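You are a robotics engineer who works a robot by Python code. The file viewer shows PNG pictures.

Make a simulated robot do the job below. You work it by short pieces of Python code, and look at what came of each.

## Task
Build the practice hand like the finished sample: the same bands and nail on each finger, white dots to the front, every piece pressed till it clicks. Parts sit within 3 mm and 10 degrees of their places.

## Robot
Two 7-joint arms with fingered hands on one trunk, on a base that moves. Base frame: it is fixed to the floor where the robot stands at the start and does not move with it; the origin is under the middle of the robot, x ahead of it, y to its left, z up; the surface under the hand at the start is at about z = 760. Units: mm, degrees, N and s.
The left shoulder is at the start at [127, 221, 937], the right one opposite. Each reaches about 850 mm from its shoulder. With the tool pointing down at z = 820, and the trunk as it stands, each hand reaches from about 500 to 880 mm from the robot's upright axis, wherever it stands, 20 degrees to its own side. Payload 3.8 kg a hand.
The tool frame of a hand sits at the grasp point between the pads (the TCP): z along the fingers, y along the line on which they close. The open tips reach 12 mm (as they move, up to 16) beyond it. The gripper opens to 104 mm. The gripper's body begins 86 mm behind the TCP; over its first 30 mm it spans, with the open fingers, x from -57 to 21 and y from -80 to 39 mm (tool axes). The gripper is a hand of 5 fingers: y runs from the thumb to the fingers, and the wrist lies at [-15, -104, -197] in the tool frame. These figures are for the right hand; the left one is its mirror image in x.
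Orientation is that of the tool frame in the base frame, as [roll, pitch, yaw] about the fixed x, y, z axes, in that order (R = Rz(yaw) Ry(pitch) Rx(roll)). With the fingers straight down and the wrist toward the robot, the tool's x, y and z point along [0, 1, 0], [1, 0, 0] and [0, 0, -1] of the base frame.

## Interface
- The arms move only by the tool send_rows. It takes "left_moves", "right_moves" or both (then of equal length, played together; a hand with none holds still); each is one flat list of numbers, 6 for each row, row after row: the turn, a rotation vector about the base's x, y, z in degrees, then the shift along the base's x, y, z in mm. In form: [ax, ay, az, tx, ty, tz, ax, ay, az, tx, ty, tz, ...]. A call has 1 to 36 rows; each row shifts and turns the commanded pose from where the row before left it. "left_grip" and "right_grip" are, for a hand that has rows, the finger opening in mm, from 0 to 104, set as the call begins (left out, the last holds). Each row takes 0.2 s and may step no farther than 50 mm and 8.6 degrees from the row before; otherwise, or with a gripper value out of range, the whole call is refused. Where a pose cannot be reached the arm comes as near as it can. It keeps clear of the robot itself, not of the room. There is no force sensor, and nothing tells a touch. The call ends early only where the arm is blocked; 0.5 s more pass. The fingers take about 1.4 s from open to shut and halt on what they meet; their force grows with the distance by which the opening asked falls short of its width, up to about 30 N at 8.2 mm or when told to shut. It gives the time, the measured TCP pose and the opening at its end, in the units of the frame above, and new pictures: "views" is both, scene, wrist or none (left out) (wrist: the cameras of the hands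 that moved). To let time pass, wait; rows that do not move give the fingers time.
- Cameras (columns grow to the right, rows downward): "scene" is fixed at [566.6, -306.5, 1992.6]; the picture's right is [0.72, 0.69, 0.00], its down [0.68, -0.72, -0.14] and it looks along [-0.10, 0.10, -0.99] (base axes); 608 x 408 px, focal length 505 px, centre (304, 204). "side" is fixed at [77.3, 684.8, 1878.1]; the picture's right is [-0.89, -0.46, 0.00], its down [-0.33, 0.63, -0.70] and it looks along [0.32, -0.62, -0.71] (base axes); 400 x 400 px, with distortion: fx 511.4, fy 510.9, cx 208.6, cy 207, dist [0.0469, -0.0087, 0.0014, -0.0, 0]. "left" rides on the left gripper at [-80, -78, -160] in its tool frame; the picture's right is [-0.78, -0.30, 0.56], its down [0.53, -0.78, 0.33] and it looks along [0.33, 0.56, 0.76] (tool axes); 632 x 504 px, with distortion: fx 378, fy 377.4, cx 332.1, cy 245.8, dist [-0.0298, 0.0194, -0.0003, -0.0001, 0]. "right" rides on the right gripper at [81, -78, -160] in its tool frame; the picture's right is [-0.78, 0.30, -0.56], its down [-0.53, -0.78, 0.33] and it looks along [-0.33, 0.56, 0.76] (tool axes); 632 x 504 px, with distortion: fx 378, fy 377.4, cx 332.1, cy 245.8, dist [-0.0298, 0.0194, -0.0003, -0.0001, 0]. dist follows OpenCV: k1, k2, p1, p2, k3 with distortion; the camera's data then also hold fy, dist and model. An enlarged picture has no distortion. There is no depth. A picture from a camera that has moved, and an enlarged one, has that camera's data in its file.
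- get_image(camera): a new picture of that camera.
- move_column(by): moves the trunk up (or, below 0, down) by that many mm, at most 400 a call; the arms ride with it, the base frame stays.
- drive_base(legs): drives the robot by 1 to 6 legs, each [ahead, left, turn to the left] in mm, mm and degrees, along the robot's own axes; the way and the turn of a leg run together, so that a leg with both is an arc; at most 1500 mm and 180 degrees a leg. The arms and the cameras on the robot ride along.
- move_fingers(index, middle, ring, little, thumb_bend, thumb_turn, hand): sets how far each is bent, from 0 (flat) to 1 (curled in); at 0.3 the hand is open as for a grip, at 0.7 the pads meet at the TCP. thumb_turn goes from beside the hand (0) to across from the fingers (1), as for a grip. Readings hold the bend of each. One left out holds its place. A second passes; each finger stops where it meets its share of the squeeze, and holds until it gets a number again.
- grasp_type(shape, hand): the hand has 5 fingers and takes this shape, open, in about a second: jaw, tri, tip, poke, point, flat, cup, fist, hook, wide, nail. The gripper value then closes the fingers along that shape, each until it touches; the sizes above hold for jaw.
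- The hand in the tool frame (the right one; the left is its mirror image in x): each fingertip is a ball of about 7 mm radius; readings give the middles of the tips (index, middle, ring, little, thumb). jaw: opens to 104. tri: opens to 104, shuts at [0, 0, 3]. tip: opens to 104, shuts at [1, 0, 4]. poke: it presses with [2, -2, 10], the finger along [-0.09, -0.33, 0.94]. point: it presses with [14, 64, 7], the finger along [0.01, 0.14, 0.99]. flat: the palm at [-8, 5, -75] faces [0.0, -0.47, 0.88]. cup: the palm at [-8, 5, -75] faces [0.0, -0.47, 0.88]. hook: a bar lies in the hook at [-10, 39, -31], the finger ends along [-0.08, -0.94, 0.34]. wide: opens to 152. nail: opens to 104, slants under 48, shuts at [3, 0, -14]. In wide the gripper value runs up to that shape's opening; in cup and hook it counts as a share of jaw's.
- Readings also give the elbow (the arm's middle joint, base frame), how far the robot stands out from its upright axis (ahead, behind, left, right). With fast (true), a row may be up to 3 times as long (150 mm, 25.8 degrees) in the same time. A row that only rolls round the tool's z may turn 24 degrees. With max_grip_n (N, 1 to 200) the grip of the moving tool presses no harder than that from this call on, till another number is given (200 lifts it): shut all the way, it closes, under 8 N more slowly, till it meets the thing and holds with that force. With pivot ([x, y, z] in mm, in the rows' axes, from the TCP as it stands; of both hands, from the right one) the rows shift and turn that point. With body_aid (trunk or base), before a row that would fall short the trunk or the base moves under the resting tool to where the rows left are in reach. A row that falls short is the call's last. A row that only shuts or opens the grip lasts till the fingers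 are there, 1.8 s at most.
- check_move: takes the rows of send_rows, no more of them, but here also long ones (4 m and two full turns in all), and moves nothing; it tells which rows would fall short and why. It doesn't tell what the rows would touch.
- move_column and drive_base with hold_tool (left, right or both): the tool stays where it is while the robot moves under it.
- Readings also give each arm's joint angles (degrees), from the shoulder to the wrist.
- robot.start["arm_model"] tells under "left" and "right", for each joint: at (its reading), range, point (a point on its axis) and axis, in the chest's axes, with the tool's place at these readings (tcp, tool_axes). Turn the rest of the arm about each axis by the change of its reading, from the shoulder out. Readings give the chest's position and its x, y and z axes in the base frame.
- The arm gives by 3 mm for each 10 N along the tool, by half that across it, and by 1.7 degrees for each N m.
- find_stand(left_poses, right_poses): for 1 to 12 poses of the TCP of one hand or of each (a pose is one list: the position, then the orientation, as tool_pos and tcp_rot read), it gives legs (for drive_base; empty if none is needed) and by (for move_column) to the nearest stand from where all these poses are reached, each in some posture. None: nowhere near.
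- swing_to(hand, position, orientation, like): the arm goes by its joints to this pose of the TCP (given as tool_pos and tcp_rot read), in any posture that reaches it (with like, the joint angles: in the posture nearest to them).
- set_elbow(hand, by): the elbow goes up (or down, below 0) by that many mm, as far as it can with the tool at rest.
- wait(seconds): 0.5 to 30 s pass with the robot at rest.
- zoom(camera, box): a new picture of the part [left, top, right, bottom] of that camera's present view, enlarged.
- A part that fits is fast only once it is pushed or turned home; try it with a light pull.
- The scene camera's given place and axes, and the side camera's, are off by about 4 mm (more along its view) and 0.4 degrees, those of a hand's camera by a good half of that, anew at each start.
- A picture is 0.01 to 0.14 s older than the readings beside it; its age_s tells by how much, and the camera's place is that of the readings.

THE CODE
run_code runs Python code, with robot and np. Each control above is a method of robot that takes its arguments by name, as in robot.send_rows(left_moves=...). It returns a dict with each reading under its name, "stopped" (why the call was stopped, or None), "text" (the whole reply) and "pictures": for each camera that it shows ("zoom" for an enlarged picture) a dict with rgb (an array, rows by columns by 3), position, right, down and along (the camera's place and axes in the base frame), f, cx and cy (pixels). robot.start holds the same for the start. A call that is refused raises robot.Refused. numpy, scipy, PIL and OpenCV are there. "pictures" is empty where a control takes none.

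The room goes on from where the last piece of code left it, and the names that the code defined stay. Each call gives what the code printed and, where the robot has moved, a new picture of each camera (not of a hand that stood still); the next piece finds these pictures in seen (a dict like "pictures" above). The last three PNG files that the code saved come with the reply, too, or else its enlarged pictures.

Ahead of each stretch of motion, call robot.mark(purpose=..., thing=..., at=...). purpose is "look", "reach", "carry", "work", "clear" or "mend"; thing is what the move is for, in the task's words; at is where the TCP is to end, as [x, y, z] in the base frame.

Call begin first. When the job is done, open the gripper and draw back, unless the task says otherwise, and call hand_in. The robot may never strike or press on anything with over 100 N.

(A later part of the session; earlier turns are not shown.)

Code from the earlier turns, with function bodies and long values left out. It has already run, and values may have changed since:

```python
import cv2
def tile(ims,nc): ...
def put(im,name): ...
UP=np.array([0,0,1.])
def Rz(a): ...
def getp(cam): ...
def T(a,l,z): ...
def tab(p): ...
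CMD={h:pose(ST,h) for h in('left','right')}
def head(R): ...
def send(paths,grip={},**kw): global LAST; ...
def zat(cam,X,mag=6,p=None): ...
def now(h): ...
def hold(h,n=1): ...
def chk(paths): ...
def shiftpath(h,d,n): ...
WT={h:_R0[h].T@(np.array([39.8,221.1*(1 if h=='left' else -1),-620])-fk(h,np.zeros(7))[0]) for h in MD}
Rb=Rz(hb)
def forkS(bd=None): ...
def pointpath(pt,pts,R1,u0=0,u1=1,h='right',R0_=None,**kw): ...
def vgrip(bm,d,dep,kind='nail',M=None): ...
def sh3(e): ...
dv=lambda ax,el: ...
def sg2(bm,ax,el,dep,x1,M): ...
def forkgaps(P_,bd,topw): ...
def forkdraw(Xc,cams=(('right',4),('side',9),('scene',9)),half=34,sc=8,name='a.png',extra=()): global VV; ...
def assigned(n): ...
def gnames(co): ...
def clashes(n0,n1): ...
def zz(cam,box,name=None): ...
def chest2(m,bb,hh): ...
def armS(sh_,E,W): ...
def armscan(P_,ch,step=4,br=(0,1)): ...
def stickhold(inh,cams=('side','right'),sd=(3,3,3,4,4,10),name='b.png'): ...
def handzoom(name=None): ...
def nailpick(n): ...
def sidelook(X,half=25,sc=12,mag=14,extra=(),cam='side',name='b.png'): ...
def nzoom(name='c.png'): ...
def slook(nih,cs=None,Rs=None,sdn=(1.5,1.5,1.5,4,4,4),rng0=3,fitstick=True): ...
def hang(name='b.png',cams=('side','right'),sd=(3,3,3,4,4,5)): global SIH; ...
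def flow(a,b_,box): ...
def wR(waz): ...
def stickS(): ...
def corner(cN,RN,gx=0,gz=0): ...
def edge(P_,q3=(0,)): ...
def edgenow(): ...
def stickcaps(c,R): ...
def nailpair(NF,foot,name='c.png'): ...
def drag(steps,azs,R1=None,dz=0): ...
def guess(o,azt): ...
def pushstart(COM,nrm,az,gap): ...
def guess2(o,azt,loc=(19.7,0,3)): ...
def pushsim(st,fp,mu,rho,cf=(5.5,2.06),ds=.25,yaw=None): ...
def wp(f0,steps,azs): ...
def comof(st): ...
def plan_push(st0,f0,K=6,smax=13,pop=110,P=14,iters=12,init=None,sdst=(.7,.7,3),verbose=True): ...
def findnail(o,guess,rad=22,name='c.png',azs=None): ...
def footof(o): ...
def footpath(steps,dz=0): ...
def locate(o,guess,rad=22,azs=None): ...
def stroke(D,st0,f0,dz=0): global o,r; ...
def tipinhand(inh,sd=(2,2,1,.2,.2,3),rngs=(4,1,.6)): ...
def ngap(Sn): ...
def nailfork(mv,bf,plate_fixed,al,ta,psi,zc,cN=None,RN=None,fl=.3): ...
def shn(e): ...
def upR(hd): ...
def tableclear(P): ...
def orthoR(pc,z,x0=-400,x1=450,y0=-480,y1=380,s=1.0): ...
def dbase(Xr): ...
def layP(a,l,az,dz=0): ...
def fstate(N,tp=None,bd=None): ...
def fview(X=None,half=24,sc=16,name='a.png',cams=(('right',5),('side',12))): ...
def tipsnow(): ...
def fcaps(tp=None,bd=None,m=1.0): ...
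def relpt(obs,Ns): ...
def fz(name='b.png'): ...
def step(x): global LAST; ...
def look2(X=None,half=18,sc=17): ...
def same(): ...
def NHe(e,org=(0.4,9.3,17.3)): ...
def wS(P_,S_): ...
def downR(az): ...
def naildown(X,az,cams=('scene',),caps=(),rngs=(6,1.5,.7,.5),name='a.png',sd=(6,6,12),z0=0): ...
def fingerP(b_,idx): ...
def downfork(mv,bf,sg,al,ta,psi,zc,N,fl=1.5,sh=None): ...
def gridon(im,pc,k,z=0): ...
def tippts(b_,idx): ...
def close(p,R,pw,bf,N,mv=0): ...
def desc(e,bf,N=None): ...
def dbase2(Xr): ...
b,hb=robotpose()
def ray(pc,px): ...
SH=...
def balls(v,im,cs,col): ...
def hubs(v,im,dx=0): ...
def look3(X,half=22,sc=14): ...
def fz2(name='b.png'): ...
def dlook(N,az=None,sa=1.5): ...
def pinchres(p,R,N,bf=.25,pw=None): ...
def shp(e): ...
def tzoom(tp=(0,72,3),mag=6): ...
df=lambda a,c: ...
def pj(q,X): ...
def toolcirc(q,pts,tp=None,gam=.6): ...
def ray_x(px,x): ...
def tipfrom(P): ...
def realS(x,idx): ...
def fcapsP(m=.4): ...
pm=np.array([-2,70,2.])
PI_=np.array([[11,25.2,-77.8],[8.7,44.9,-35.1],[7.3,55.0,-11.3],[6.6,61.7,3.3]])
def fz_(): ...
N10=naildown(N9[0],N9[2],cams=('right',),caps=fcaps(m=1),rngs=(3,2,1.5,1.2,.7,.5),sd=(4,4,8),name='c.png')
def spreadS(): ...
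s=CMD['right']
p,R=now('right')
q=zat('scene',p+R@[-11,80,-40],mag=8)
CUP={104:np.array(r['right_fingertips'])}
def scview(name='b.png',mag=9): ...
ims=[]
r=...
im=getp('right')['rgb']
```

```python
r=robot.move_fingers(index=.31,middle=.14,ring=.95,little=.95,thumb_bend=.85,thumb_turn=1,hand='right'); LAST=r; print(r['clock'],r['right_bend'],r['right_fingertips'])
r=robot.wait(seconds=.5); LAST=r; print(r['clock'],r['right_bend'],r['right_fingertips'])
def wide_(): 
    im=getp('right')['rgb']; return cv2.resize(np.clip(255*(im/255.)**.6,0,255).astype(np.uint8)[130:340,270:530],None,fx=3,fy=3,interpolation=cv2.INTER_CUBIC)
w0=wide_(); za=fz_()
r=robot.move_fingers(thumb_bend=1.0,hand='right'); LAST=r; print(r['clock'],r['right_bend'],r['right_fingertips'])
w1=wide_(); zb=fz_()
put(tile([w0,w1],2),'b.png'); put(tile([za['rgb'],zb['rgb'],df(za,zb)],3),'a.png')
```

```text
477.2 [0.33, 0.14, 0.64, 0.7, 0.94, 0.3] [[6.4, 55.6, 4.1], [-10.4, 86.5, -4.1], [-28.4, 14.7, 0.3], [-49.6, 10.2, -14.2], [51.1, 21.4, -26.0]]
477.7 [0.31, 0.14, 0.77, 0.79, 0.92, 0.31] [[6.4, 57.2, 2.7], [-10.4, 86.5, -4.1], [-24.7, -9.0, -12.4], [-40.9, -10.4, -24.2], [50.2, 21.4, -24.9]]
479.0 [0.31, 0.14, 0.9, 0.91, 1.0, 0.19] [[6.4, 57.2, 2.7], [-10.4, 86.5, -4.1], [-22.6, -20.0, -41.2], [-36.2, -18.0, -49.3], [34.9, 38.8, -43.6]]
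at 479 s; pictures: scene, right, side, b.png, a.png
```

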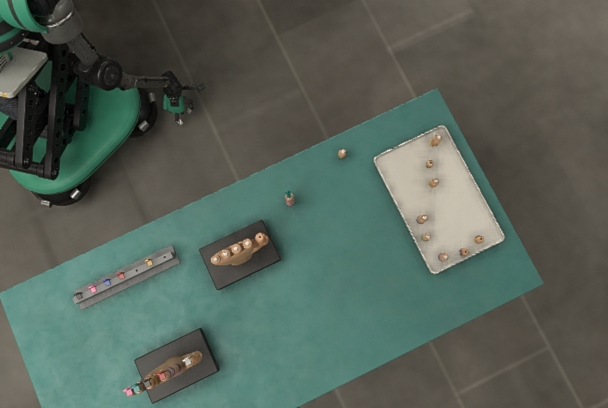

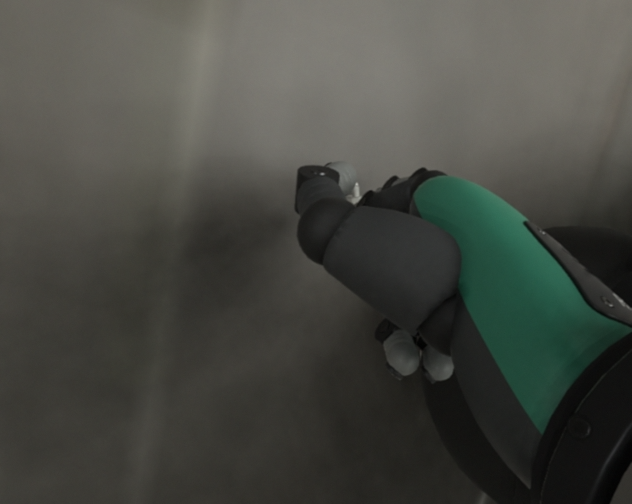

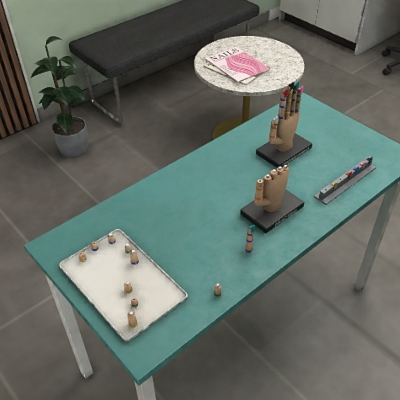

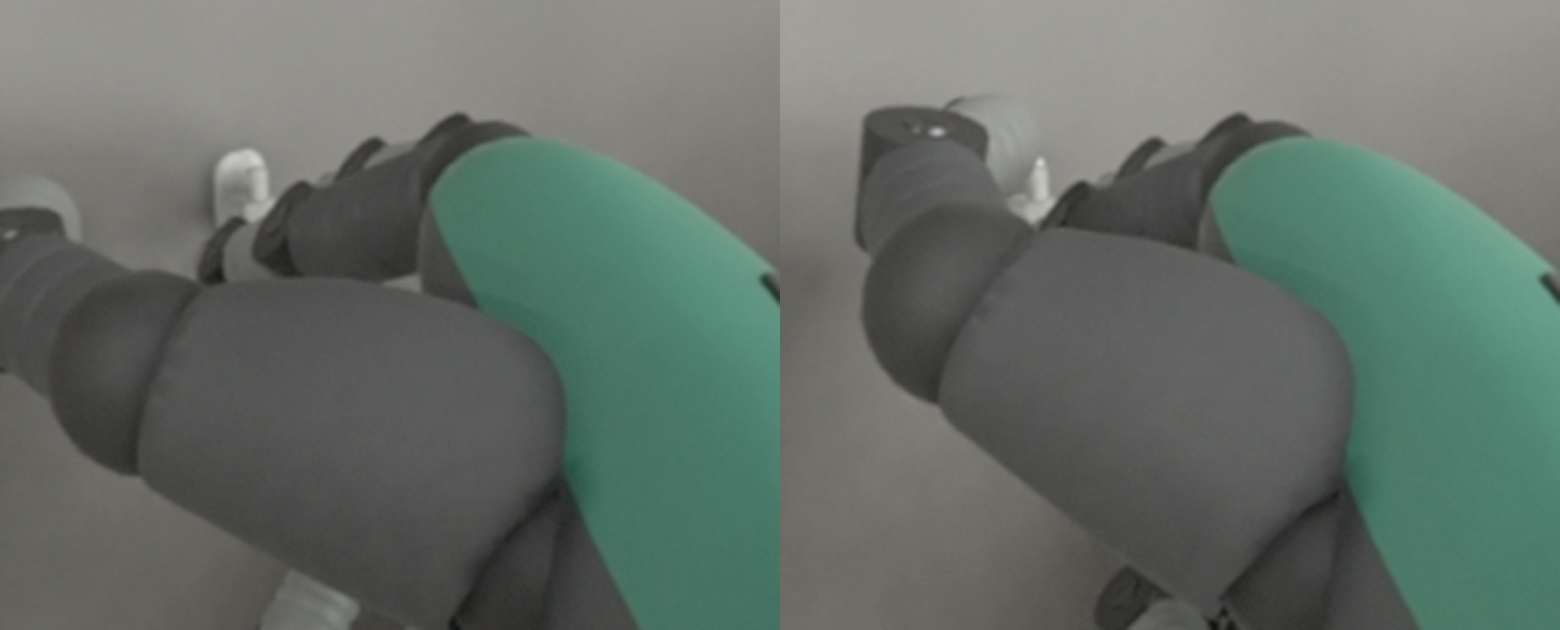

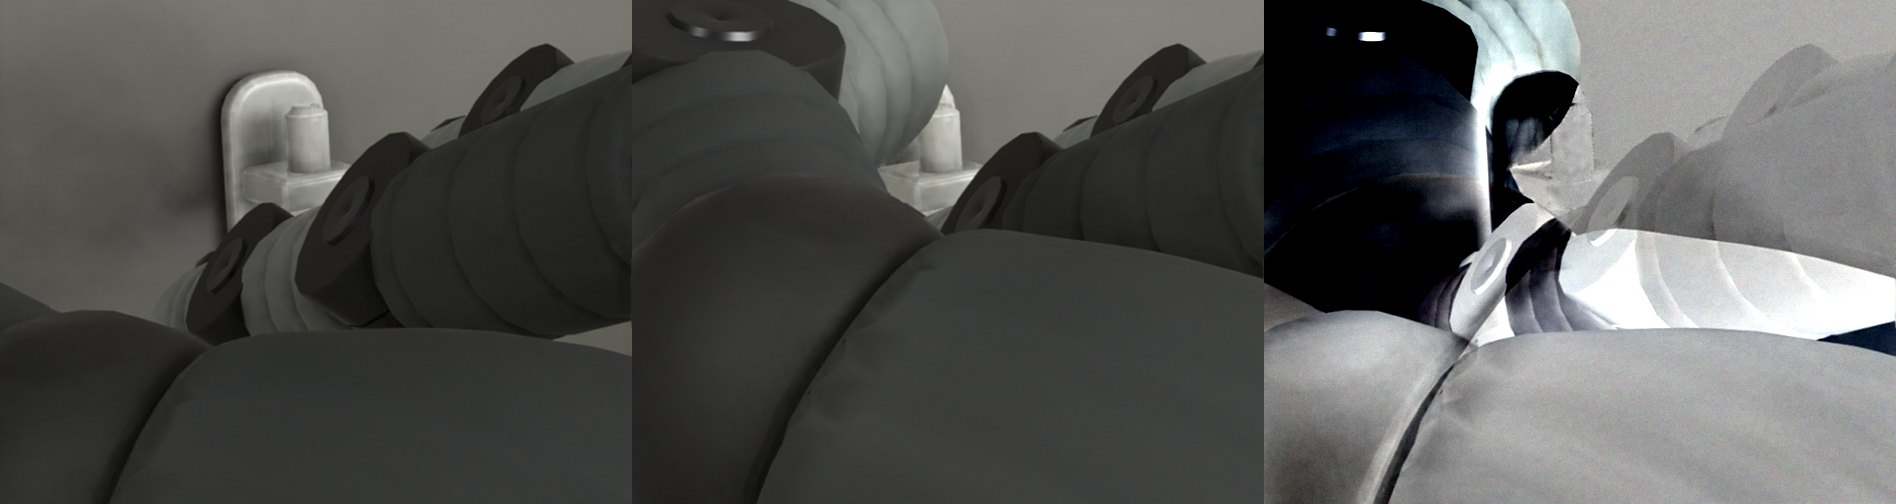

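```python
r=robot.move_fingers(thumb_bend=.8,thumb_turn=1,hand='right'); LAST=r; print(r['clock'],r['right_bend'],r['right_fingertips'])
r=robot.wait(seconds=.8); LAST=r; print(r['clock'],r['right_bend'],r['right_fingertips'])
put(wide_(),'b.png')
```

```text
480.3 [0.31, 0.14, 0.95, 0.95, 0.9, 0.14] [[6.4, 57.2, 2.7], [-10.4, 86.5, -4.1], [-24.2, -13.8, -53.6], [-37.1, -13.8, -58.9], [64.2, 17.5, -28.7]]
481.1 [0.31, 0.14, 0.95, 0.95, 0.91, 0.13] [[6.4, 57.2, 2.7], [-10.4, 86.5, -4.1], [-24.2, -13.8, -53.6], [-37.1, -13.8, -58.9], [65.8, 17.9, -32.8]]
at 481 s; pictures: scene, right, side, b.png
```

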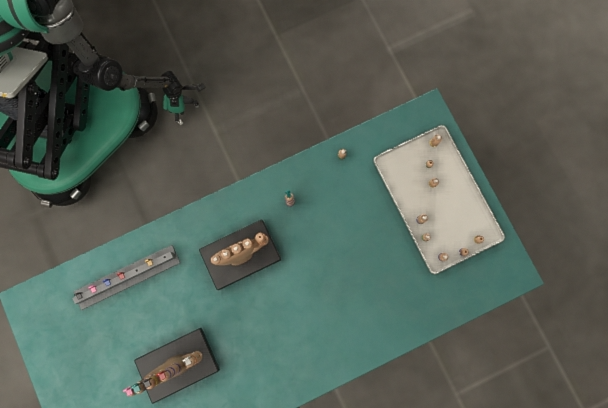

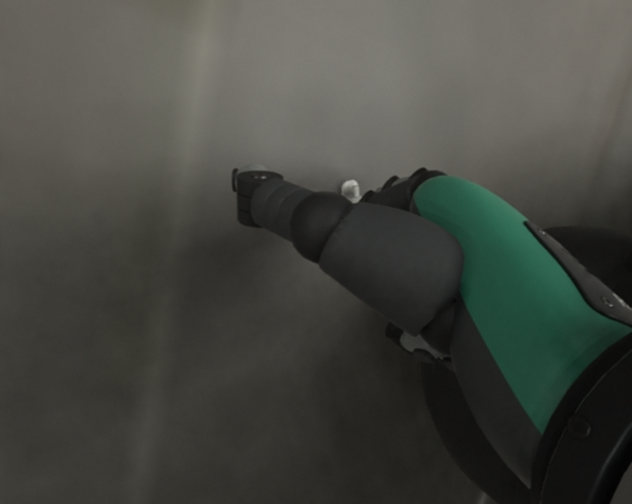

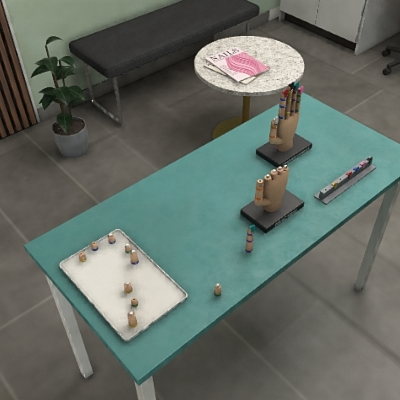

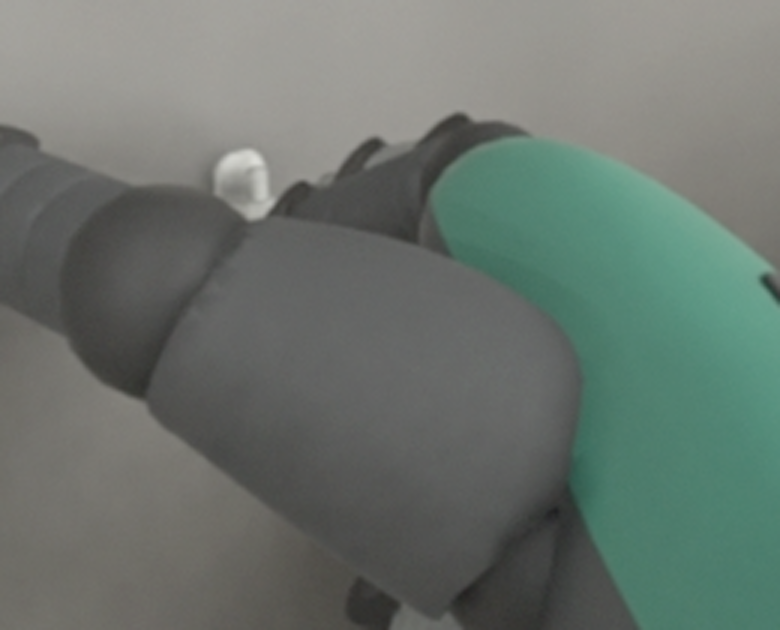

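```python
r=robot.move_fingers(thumb_bend=.45,thumb_turn=1,hand='right'); LAST=r; print(r['clock'],r['right_bend'],r['right_fingertips'][4],r['stopped'])
r=robot.wait(seconds=.8); LAST=r; print(r['clock'],r['right_bend'],r['right_fingertips'][4])
put(wide_(),'b.png')
```

```text
482.4 [0.31, 0.14, 0.95, 0.95, 0.49, 0.48] [72.1, -36.0, -20.0] None
483.2 [0.31, 0.14, 0.95, 0.95, 0.43, 1.0] [9.4, -40.9, 5.1]
at 483 s; pictures: scene, right, side, b.png
```

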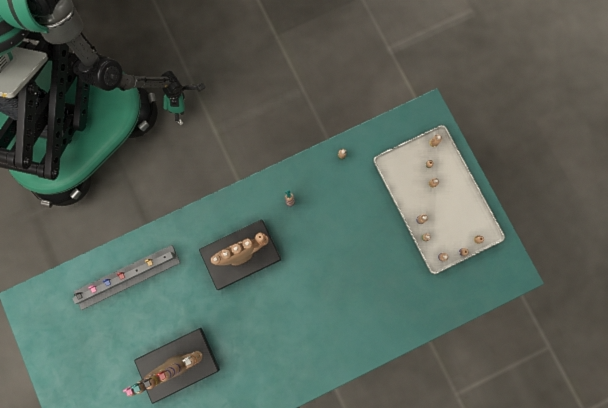

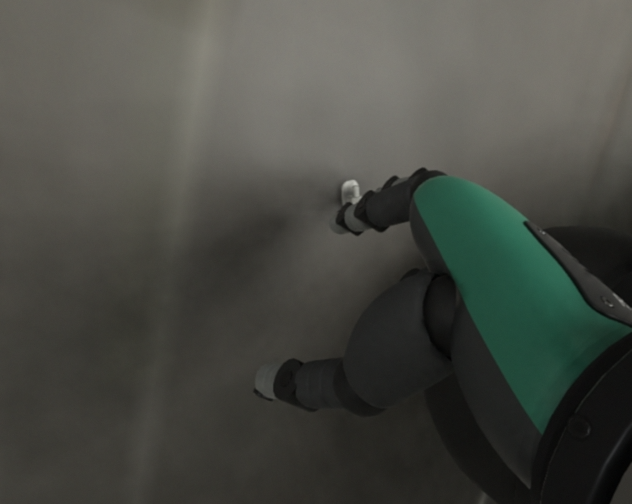

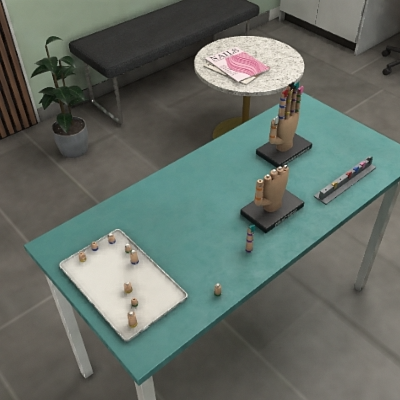

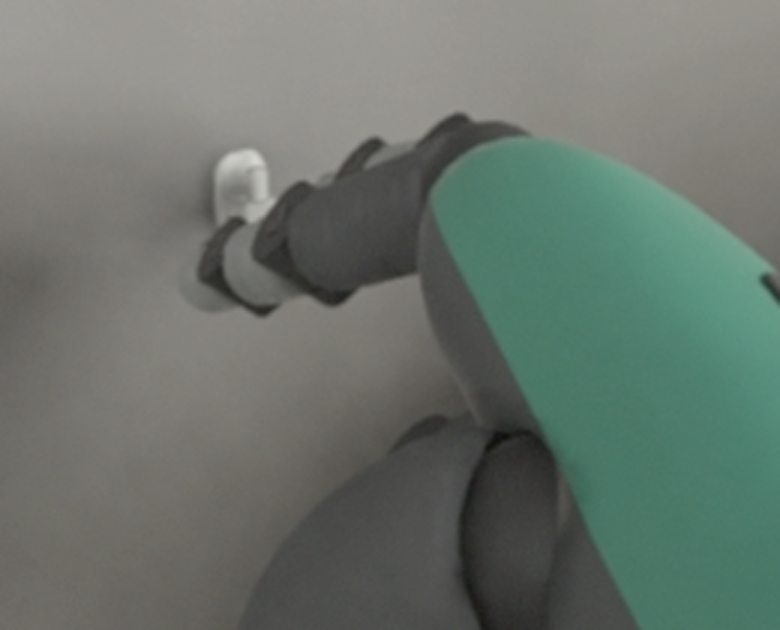

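```python
r=send({'right':hold('right',1)},max_grip_n=8); za=fz_()
r=robot.move_fingers(thumb_bend=1.0,hand='right'); LAST=r; print(r['clock'],r['right_bend'],r['right_fingertips'][0],r['right_fingertips'][4])
for _ in range(2):
    r=robot.wait(seconds=1); LAST=r; print(r['clock'],r['right_bend'],r['right_fingertips'][0],r['right_fingertips'][4])
zb=fz_(); put(wide_(),'b.png'); put(tile([za['rgb'],zb['rgb'],df(za,zb)],3),'a.png')
```

```text
right t 483.9 tab [-222.1  -232.94   78.5 ] head -30.9 err [ 0.43  0.41 -3.37] rot [ 0.1  -0.06  0.14] open 85.5 q [ 10.  10.  18.  46.  34. -43. 123.] chest z 889.4
485.2 [0.31, 0.14, 0.95, 0.96, 0.85, 1.0] [6.4, 57.2, 2.7] [1.9, 0.9, -5.1]
486.2 [0.31, 0.14, 0.95, 0.96, 0.89, 1.0] [6.4, 57.2, 2.7] [8.1, 24.1, -20.6]
487.2 [0.3, 0.14, 0.95, 0.96, 0.95, 1.0] [6.1, 58.2, 2.9] [9.8, 33.4, -28.1]
at 487 s; pictures: scene, right, side, b.png, a.png
```

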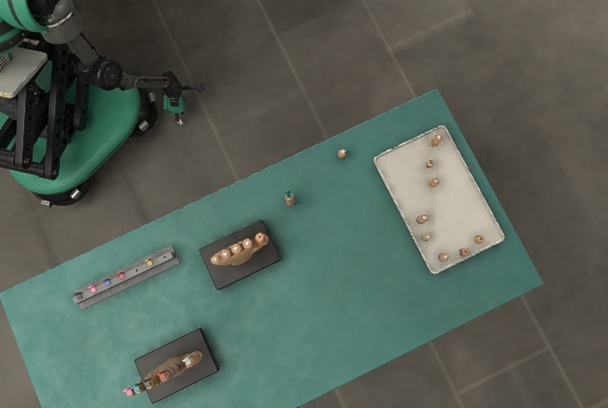

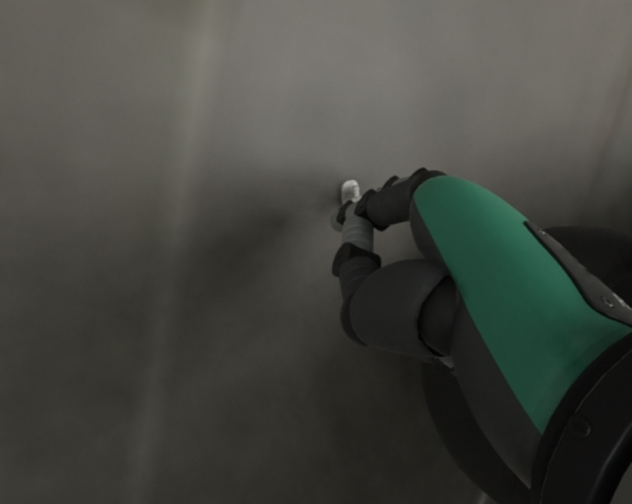

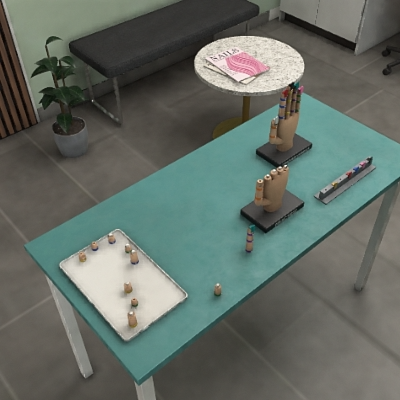

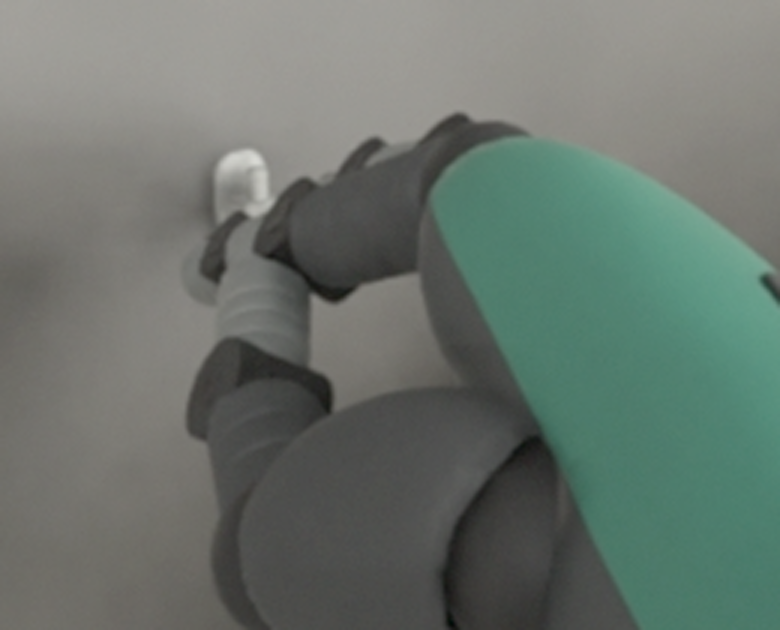

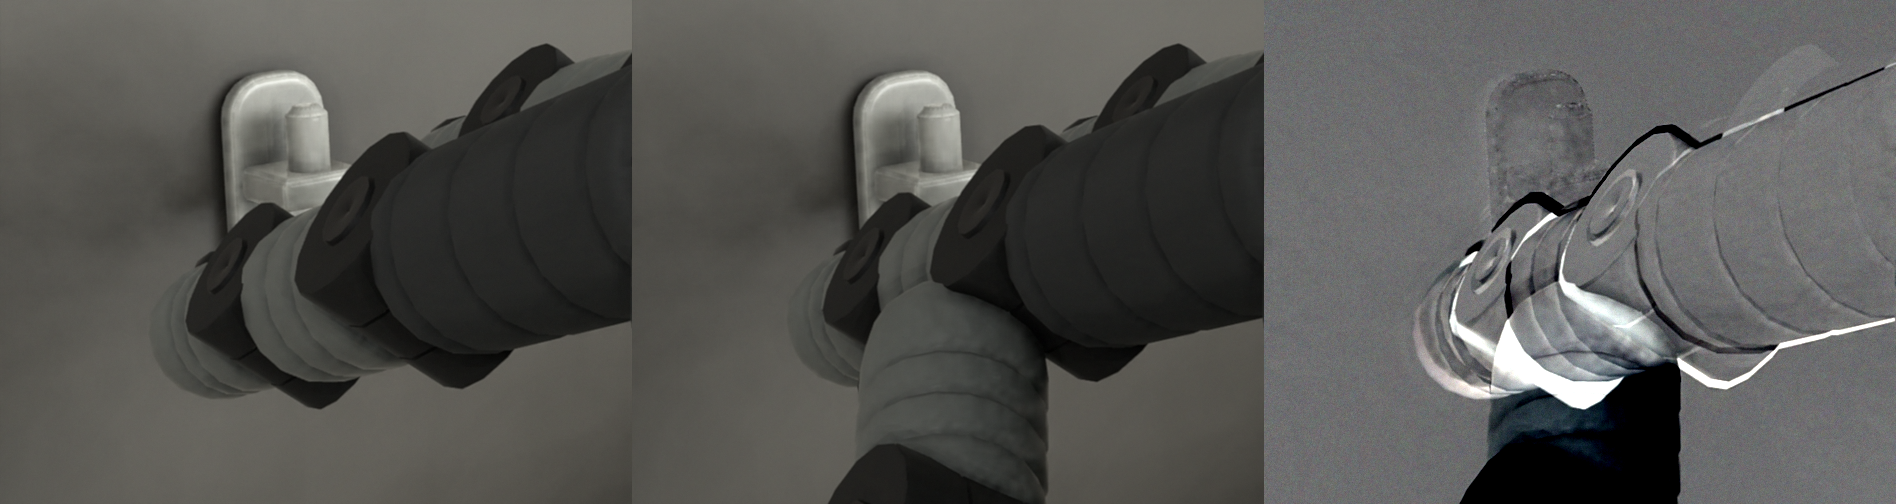

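```python
r=robot.wait(seconds=1.5); LAST=r; print(r['clock'],r['right_bend'],r['right_fingertips'][0],r['right_fingertips'][4])
zc_=fz_()
r=robot.wait(seconds=.8); LAST=r; print(r['clock'],r['right_bend'],r['right_fingertips'][0],r['right_fingertips'][4])
zd=fz_(); put(tile([zd['rgb'],df(zb,zc_),df(zc_,zd)],3),'a.png')
put(toolcirc(zd,[(PI_[3],6.8,'red'),((6.25,59.6,4.2),6.8,'cyan')]),'b.png')
```

```text
488.7 [0.3, 0.14, 0.95, 0.96, 0.96, 1.0] [6.1, 58.2, 2.9] [9.8, 33.4, -28.1]
489.5 [0.3, 0.14, 0.95, 0.96, 0.96, 1.0] [6.1, 58.2, 2.9] [9.8, 33.4, -28.1]
at 489 s; pictures: scene, side, a.png, b.png
```

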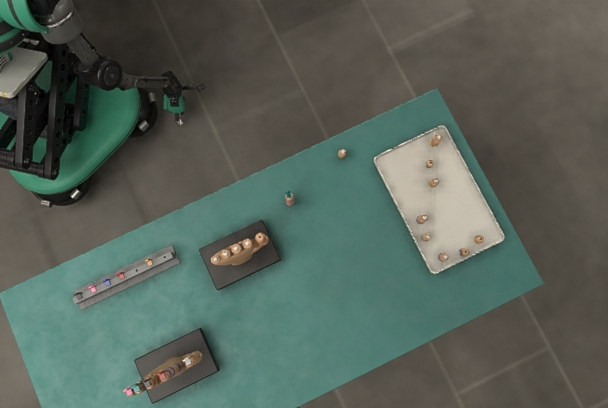

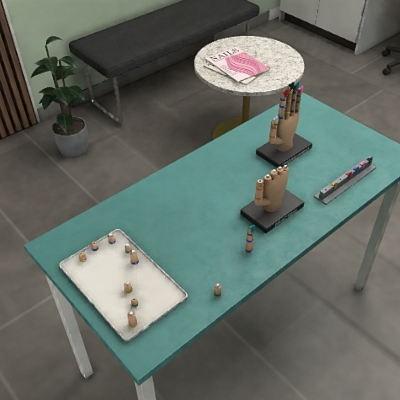

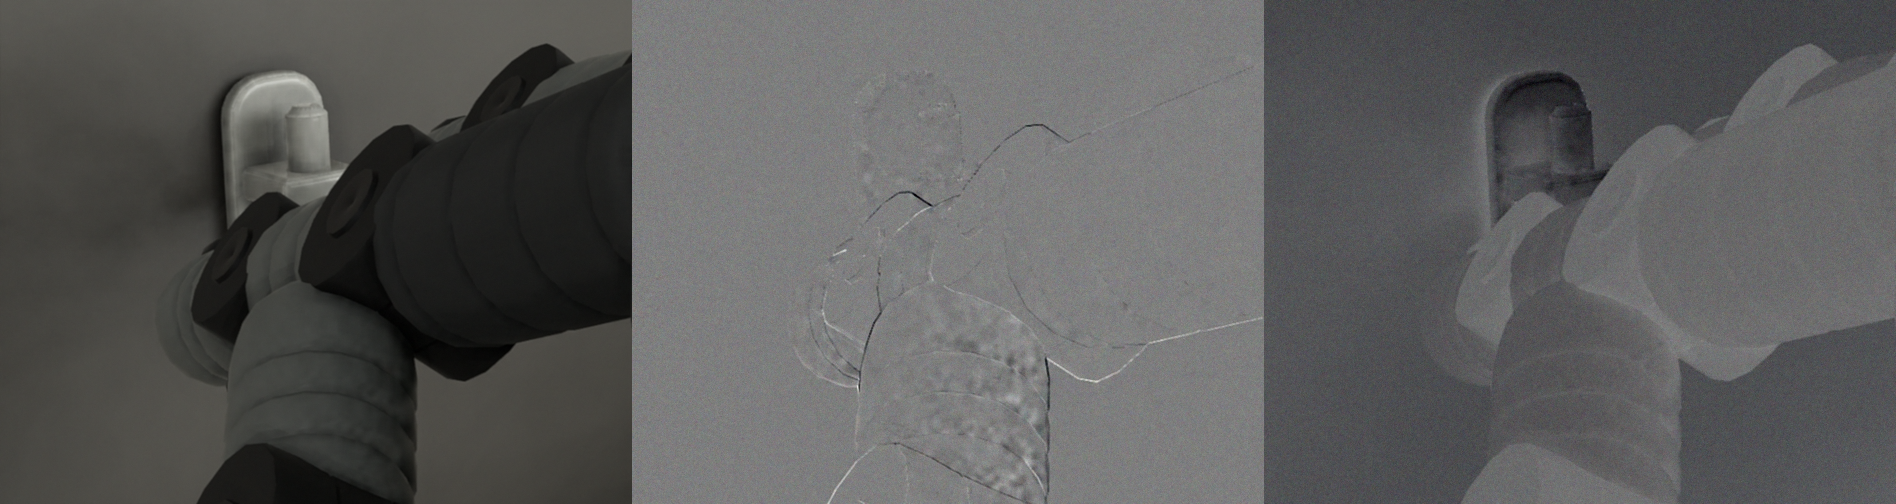

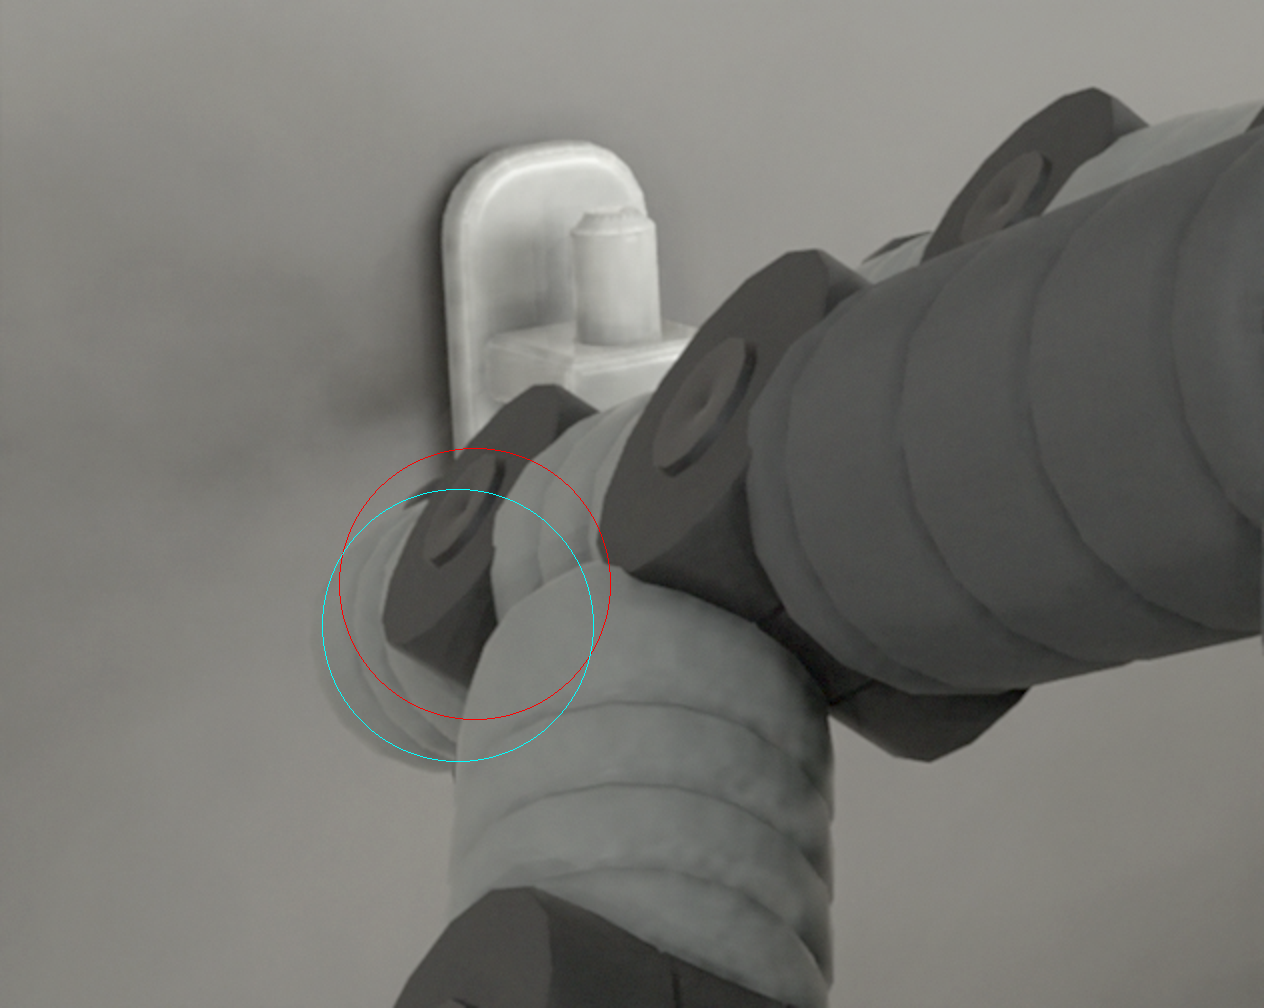

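```python
PI_=np.array([[11,25.2,-77.8],[8.5,44.1,-34.7],[7.0,53.7,-10.6],[6.4,59.1,4.4]])
def fcapsT(m=.3):
    p,R=now('right'); return fcapsP(m)+[(p+R@np.array(c),r_) for c,r_ in(((9.8,33.4,-28.1),8.5),((9,24,-24),9),((8,14,-20),10.5),((7,4,-22),11))]
N11=naildown(N10[0],N10[2],cams=('right',),caps=fcapsT(),rngs=(2,1.5,1.2,.7,.5),sd=(3,3,5),name='c.png')
p,R=now('right'); mid=p+R@pm
def solve_pinch(N,zI,zM,h,p,R):
    mid=p+R@pm; x=np.array([0.,0.])
    def mk(x):
        R2=Rz(x[0])@R; p2=N[0]+N[1]@[0,0,x[1]]-R2@pm; p2[2]=51; e=pinchres(p2,R2,N); p2=e['p']+UP*(h-e['hs'][1]); e=pinchres(p2,R2,N); e['R']=R2
        S=realS(0,1); S=S[(S[:,4]==20)&(S[:,0]<PI_[3][0]-3)]; e['zI']=((S[-3,:3]@R2.T+e['p']-N[0])@N[1])[2]; return e
    for _ in range(4):
        e=mk(x); dI=zI-e['zI']; dM=zM-e['bm'][2]; x=x+np.array([(dI-dM)/.41,dI*.76+dM*.24])
    e=mk(x); e['dpsi']=x[0]; return e
e=solve_pinch(N11,2.2,2.6,11.4,p,R); print(shp(e),e['zI'],e['dpsi'],tab(e['p']),head(e['R']))
off=T(1.1,-.8,-1.6); pg=e['p']-N11[1][:,1]*1.5; endp=(pg-off,e['R']@R.T@CMD['right'][1])
S_=forkS([.3,.14]); Xr=np.c_[(S_[:,:3]@e['R'].T+e['p']-b)@Rb,S_[:,3]]
print(tab(endp[0]),'D',np.linalg.norm(endp[0]+endp[1]@WT['right']-SH),'base',dbase2(Xr).min())
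Pf=endp[0]+endp[1]@pm; s0=CMD['right'][0]+CMD['right'][1]@pm
path=pointpath(pm,[np.r_[Pf[:2],s0[2]-2],np.r_[Pf[:2],Pf[2]+14],Pf],endp[1],0,.5,vmax=10,wmax=5,v0=5,v1=3,acc=5)
for p_,R_ in path:
    Rr=R_@CMD['right'][1].T@R; toN=lambda S:np.c_[(S[:,:3]@Rr.T+p_+off-N11[0])@N11[1],S[:,3:]]
    print(tab(p_),round(ngap(toN(realS(.25,1)))[0],1),round(ngap(toN(realS(.14,0)))[0],1),'hm',(p_+off+Rr@realS(.14,0)[17,:3])[2].round(1))
```

```text
('right',) nail [-164.61 -279.22    9.8 ] top end az (table) -161.9
g0 -0.0 bc 0.193 cf [ 0.1 -5.4  2.7] cm [-1.6  5.4  2.6] parts 20.0/2.0 cone 9/9 h 14.9/11.4 balls [ -5.1 -13.4   3.5] [-1.6 12.3  2.6] 2.200879180193241 0.5759725708093001 [-214.88 -248.52   51.73] -30.513951737901806
[-216.44 -246.29   53.33] D 617.2671787296508 base 23.96772424642091
[-219.82 -238.98   79.9 ] 23.8 16.5 hm 36.8
[-217.41 -244.31   73.24] 15.6 12.4 hm 30.2
[-216.58 -246.02   64.5 ] 6.7 7.4 hm 21.4
[-216.45 -246.28   57.48] 1.5 5.6 hm 14.4
[-216.44 -246.29   53.33] 1.5 5.6 hm 10.2
at 489 s; pictures: c.png
```

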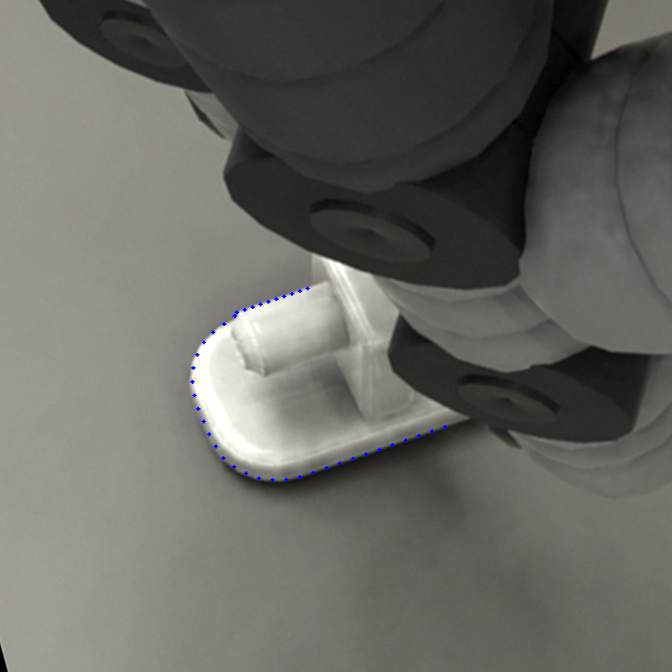

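```python
path=[(p_+UP*.6*(i>=3),R_) for i,(p_,R_) in enumerate(path)]; path.append((path[-1][0]+N11[1][:,1]*1.0,path[-1][1]))
if chk({'right':path}):
    robot.mark(purpose='mend',thing='white nail',at=[float(x) for x in path[-1][0]])
    r=send({'right':path}); print(r['right_bend'],r['right_fingertips'][:2])
    N12=naildown(N11[0],N11[2],cams=('right',),caps=fcapsT(),rngs=(2,1.5,1.2,.7,.5),sd=(3,3,2),name='c.png'); print(shp(pinchres(*now('right'),N12)))
    ze=fz_(); put(tile([ze['rgb'],df(zd,ze)],2),'a.png')
```

```text
right t 490.9 tab [-216.37 -248.1    51.2 ] head -30.5 err [-0.24 -0.85 -2.73] rot [ 0.24 -0.01 -0.06] open 24.7 q [ 20.  11.  18.  26.  40. -33. 112.] chest z 889.4
[0.3, 0.14, 0.95, 0.96, 0.96, 1.0] [[6.1, 58.2, 2.9], [-10.4, 86.5, -4.1]]
('right',) nail [-162.84 -278.72    9.8 ] top end az (table) -161.6
g0 2.0 bc 0.192 cf [-3.4 -5.4  3. ] cm [-2.6  5.4  3.7] parts 20.0/2.0 cone 6/6 h 15.9/12.4 balls [ -6.1 -13.4   4.5] [-2.6 12.4  3.7]
at 491 s; pictures: scene, right, side, c.png, a.png
```

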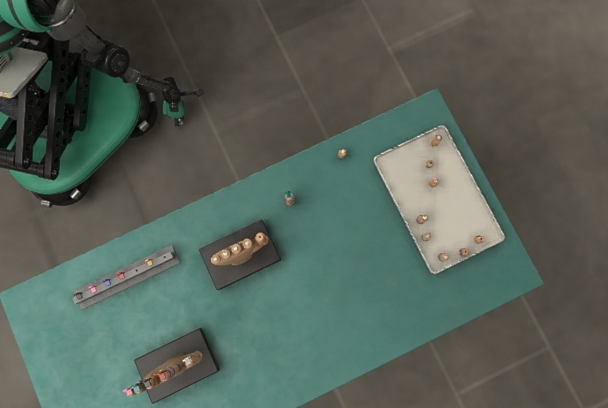

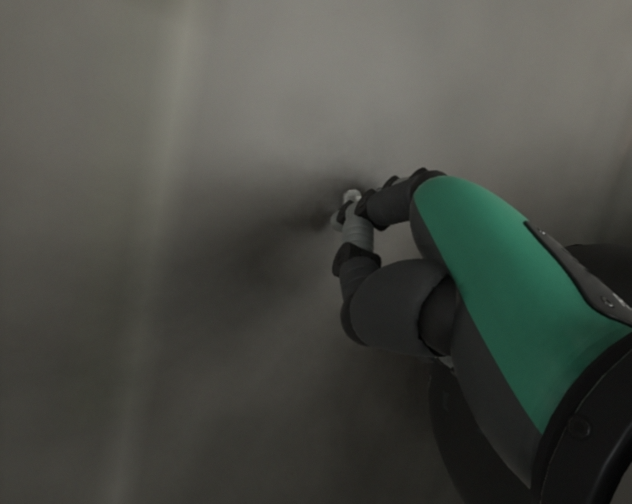

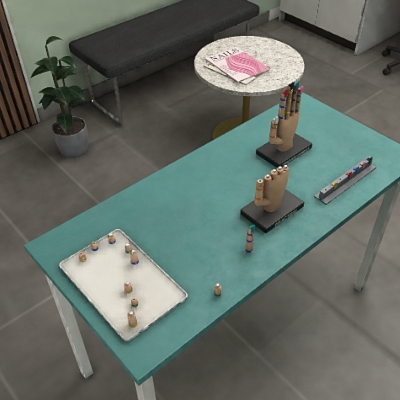

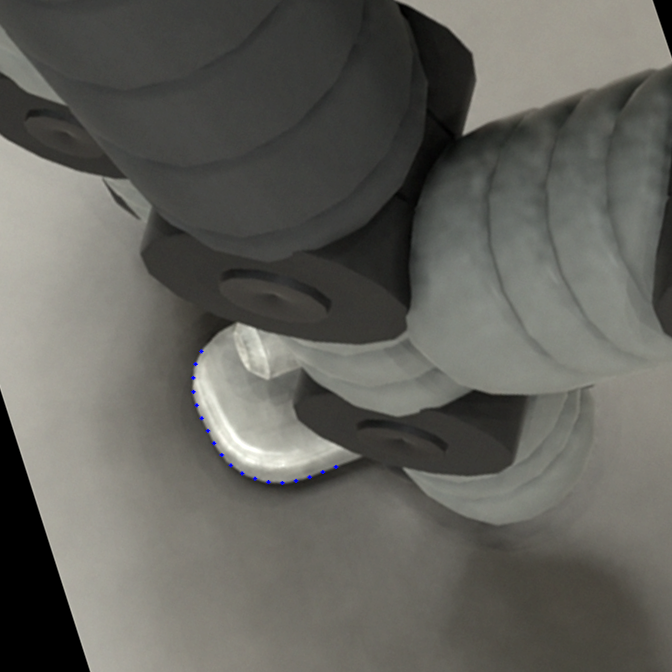

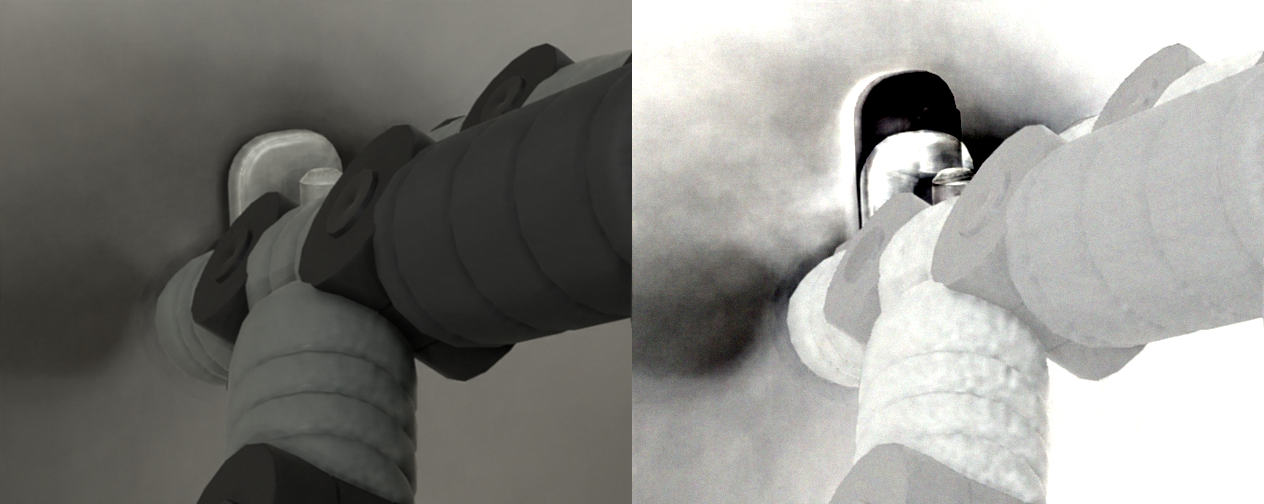

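```python
r=send({'right':shiftpath('right',N12[1]@[0,1.4,-1.1],1)}); print(r['right_bend'],r['right_fingertips'][:2])
N13=naildown(N12[0],N12[2],cams=('right',),caps=fcapsT(),rngs=(2,1.5,1.2,.7,.5),sd=(3,3,2),name='c.png'); print(tab(now('right')[0]),shp(pinchres(*now('right'),N13)))
zf=fz_(); put(tile([zf['rgb'],df(ze,zf)],2),'a.png')
```

```text
right t 491.3 tab [-214.23 -247.82   50.7 ] head -30.5 err [ 0.41  0.4  -3.23] rot [ 0.14  0.03 -0.06] open 24.7 q [ 20.  11.  18.  25.  40. -33. 111.] chest z 889.4
[0.3, 0.14, 0.95, 0.96, 0.96, 1.0] [[6.1, 58.2, 2.9], [-10.4, 86.5, -4.1]]
('right',) nail [-163.76 -278.54    9.8 ] top end az (table) -161.7
[-214.4  -248.48   51.16] g0 -0.4 bc 0.193 cf [-3.6 -5.4  1.7] cm [-1.   5.4  3.1] parts 20.0/2.0 cone 15/15 h 14.3/10.8 balls [ -4.5 -13.4   3.9] [-1.  12.3  3.1]
at 491 s; pictures: scene, side, c.png, a.png
```

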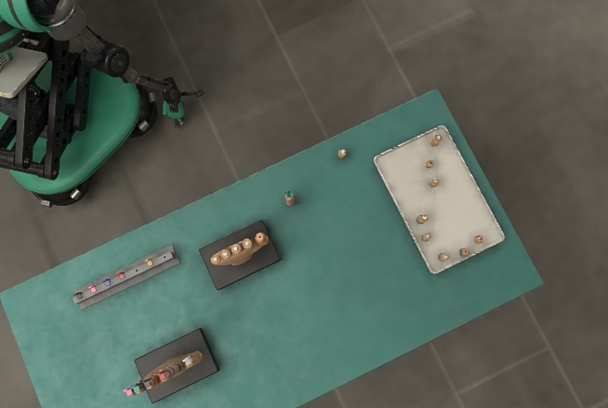

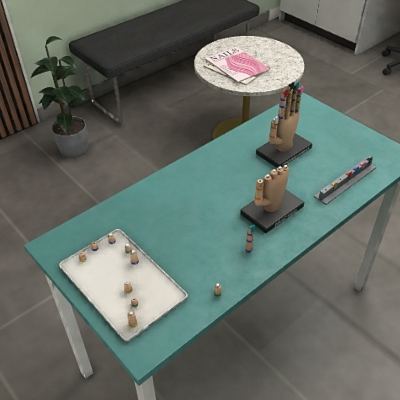

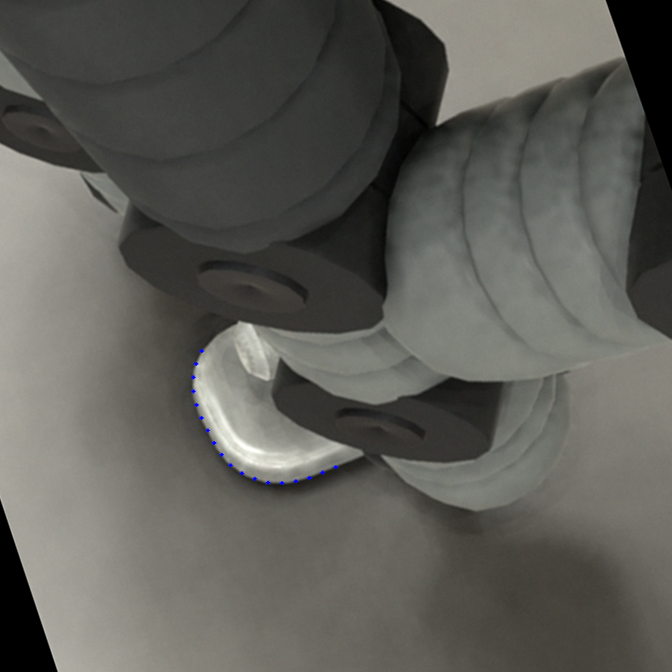

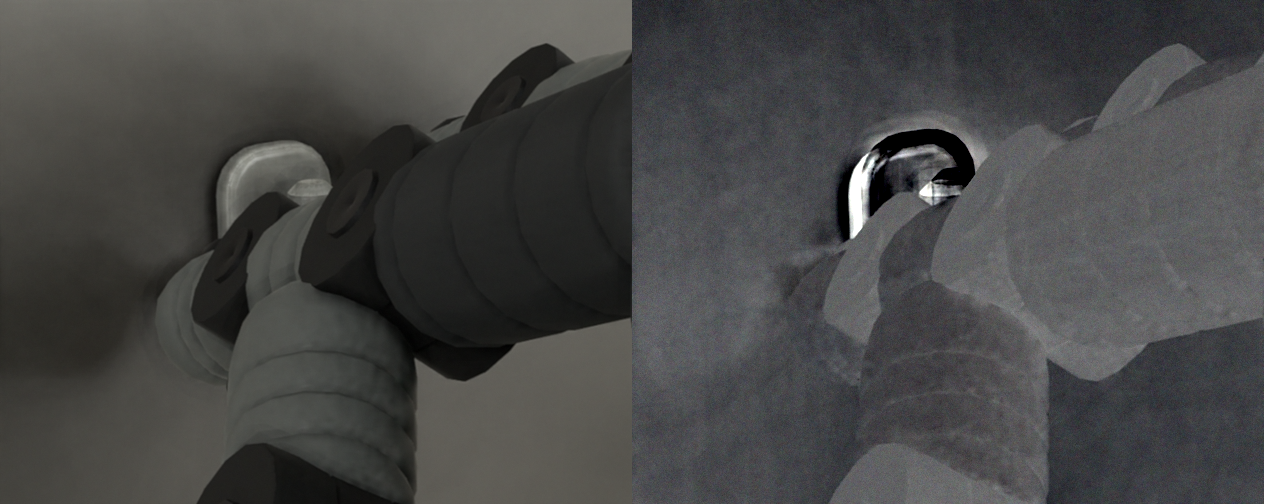

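```python
r=robot.move_fingers(middle=.204,hand='right'); LAST=r; print(r['clock'],r['right_bend'],r['right_fingertips'][:2],r['right_fingertips'][4])
zs=[fz_()]
for _ in range(2):
    r=robot.wait(seconds=1); LAST=r; print(r['clock'],r['right_bend'],r['right_fingertips'][:2],r['right_fingertips'][4]); zs.append(fz_())
put(tile([z['rgb'] for z in zs]+[df(a,c) for a,c in zip([zf]+zs[:-1],zs)],3),'a.png')
```

```text
492.5 [0.3, 0.19, 0.95, 0.96, 0.96, 1.0] [[6.1, 58.2, 2.9], [-10.9, 77.1, 0.4]] [9.8, 33.4, -28.1]
494.0 [0.33, 0.2, 0.95, 0.96, 0.97, 1.0] [[4.9, 56.9, 3.2], [-11.1, 75.6, 0.9]] [10.0, 35.3, -28.8]
495.5 [0.3, 0.2, 0.95, 0.96, 0.95, 1.0] [[4.9, 56.9, 3.2], [-10.7, 76.1, 0.6]] [10.7, 33.0, -27.4]
at 496 s; pictures: scene, side, a.png
```

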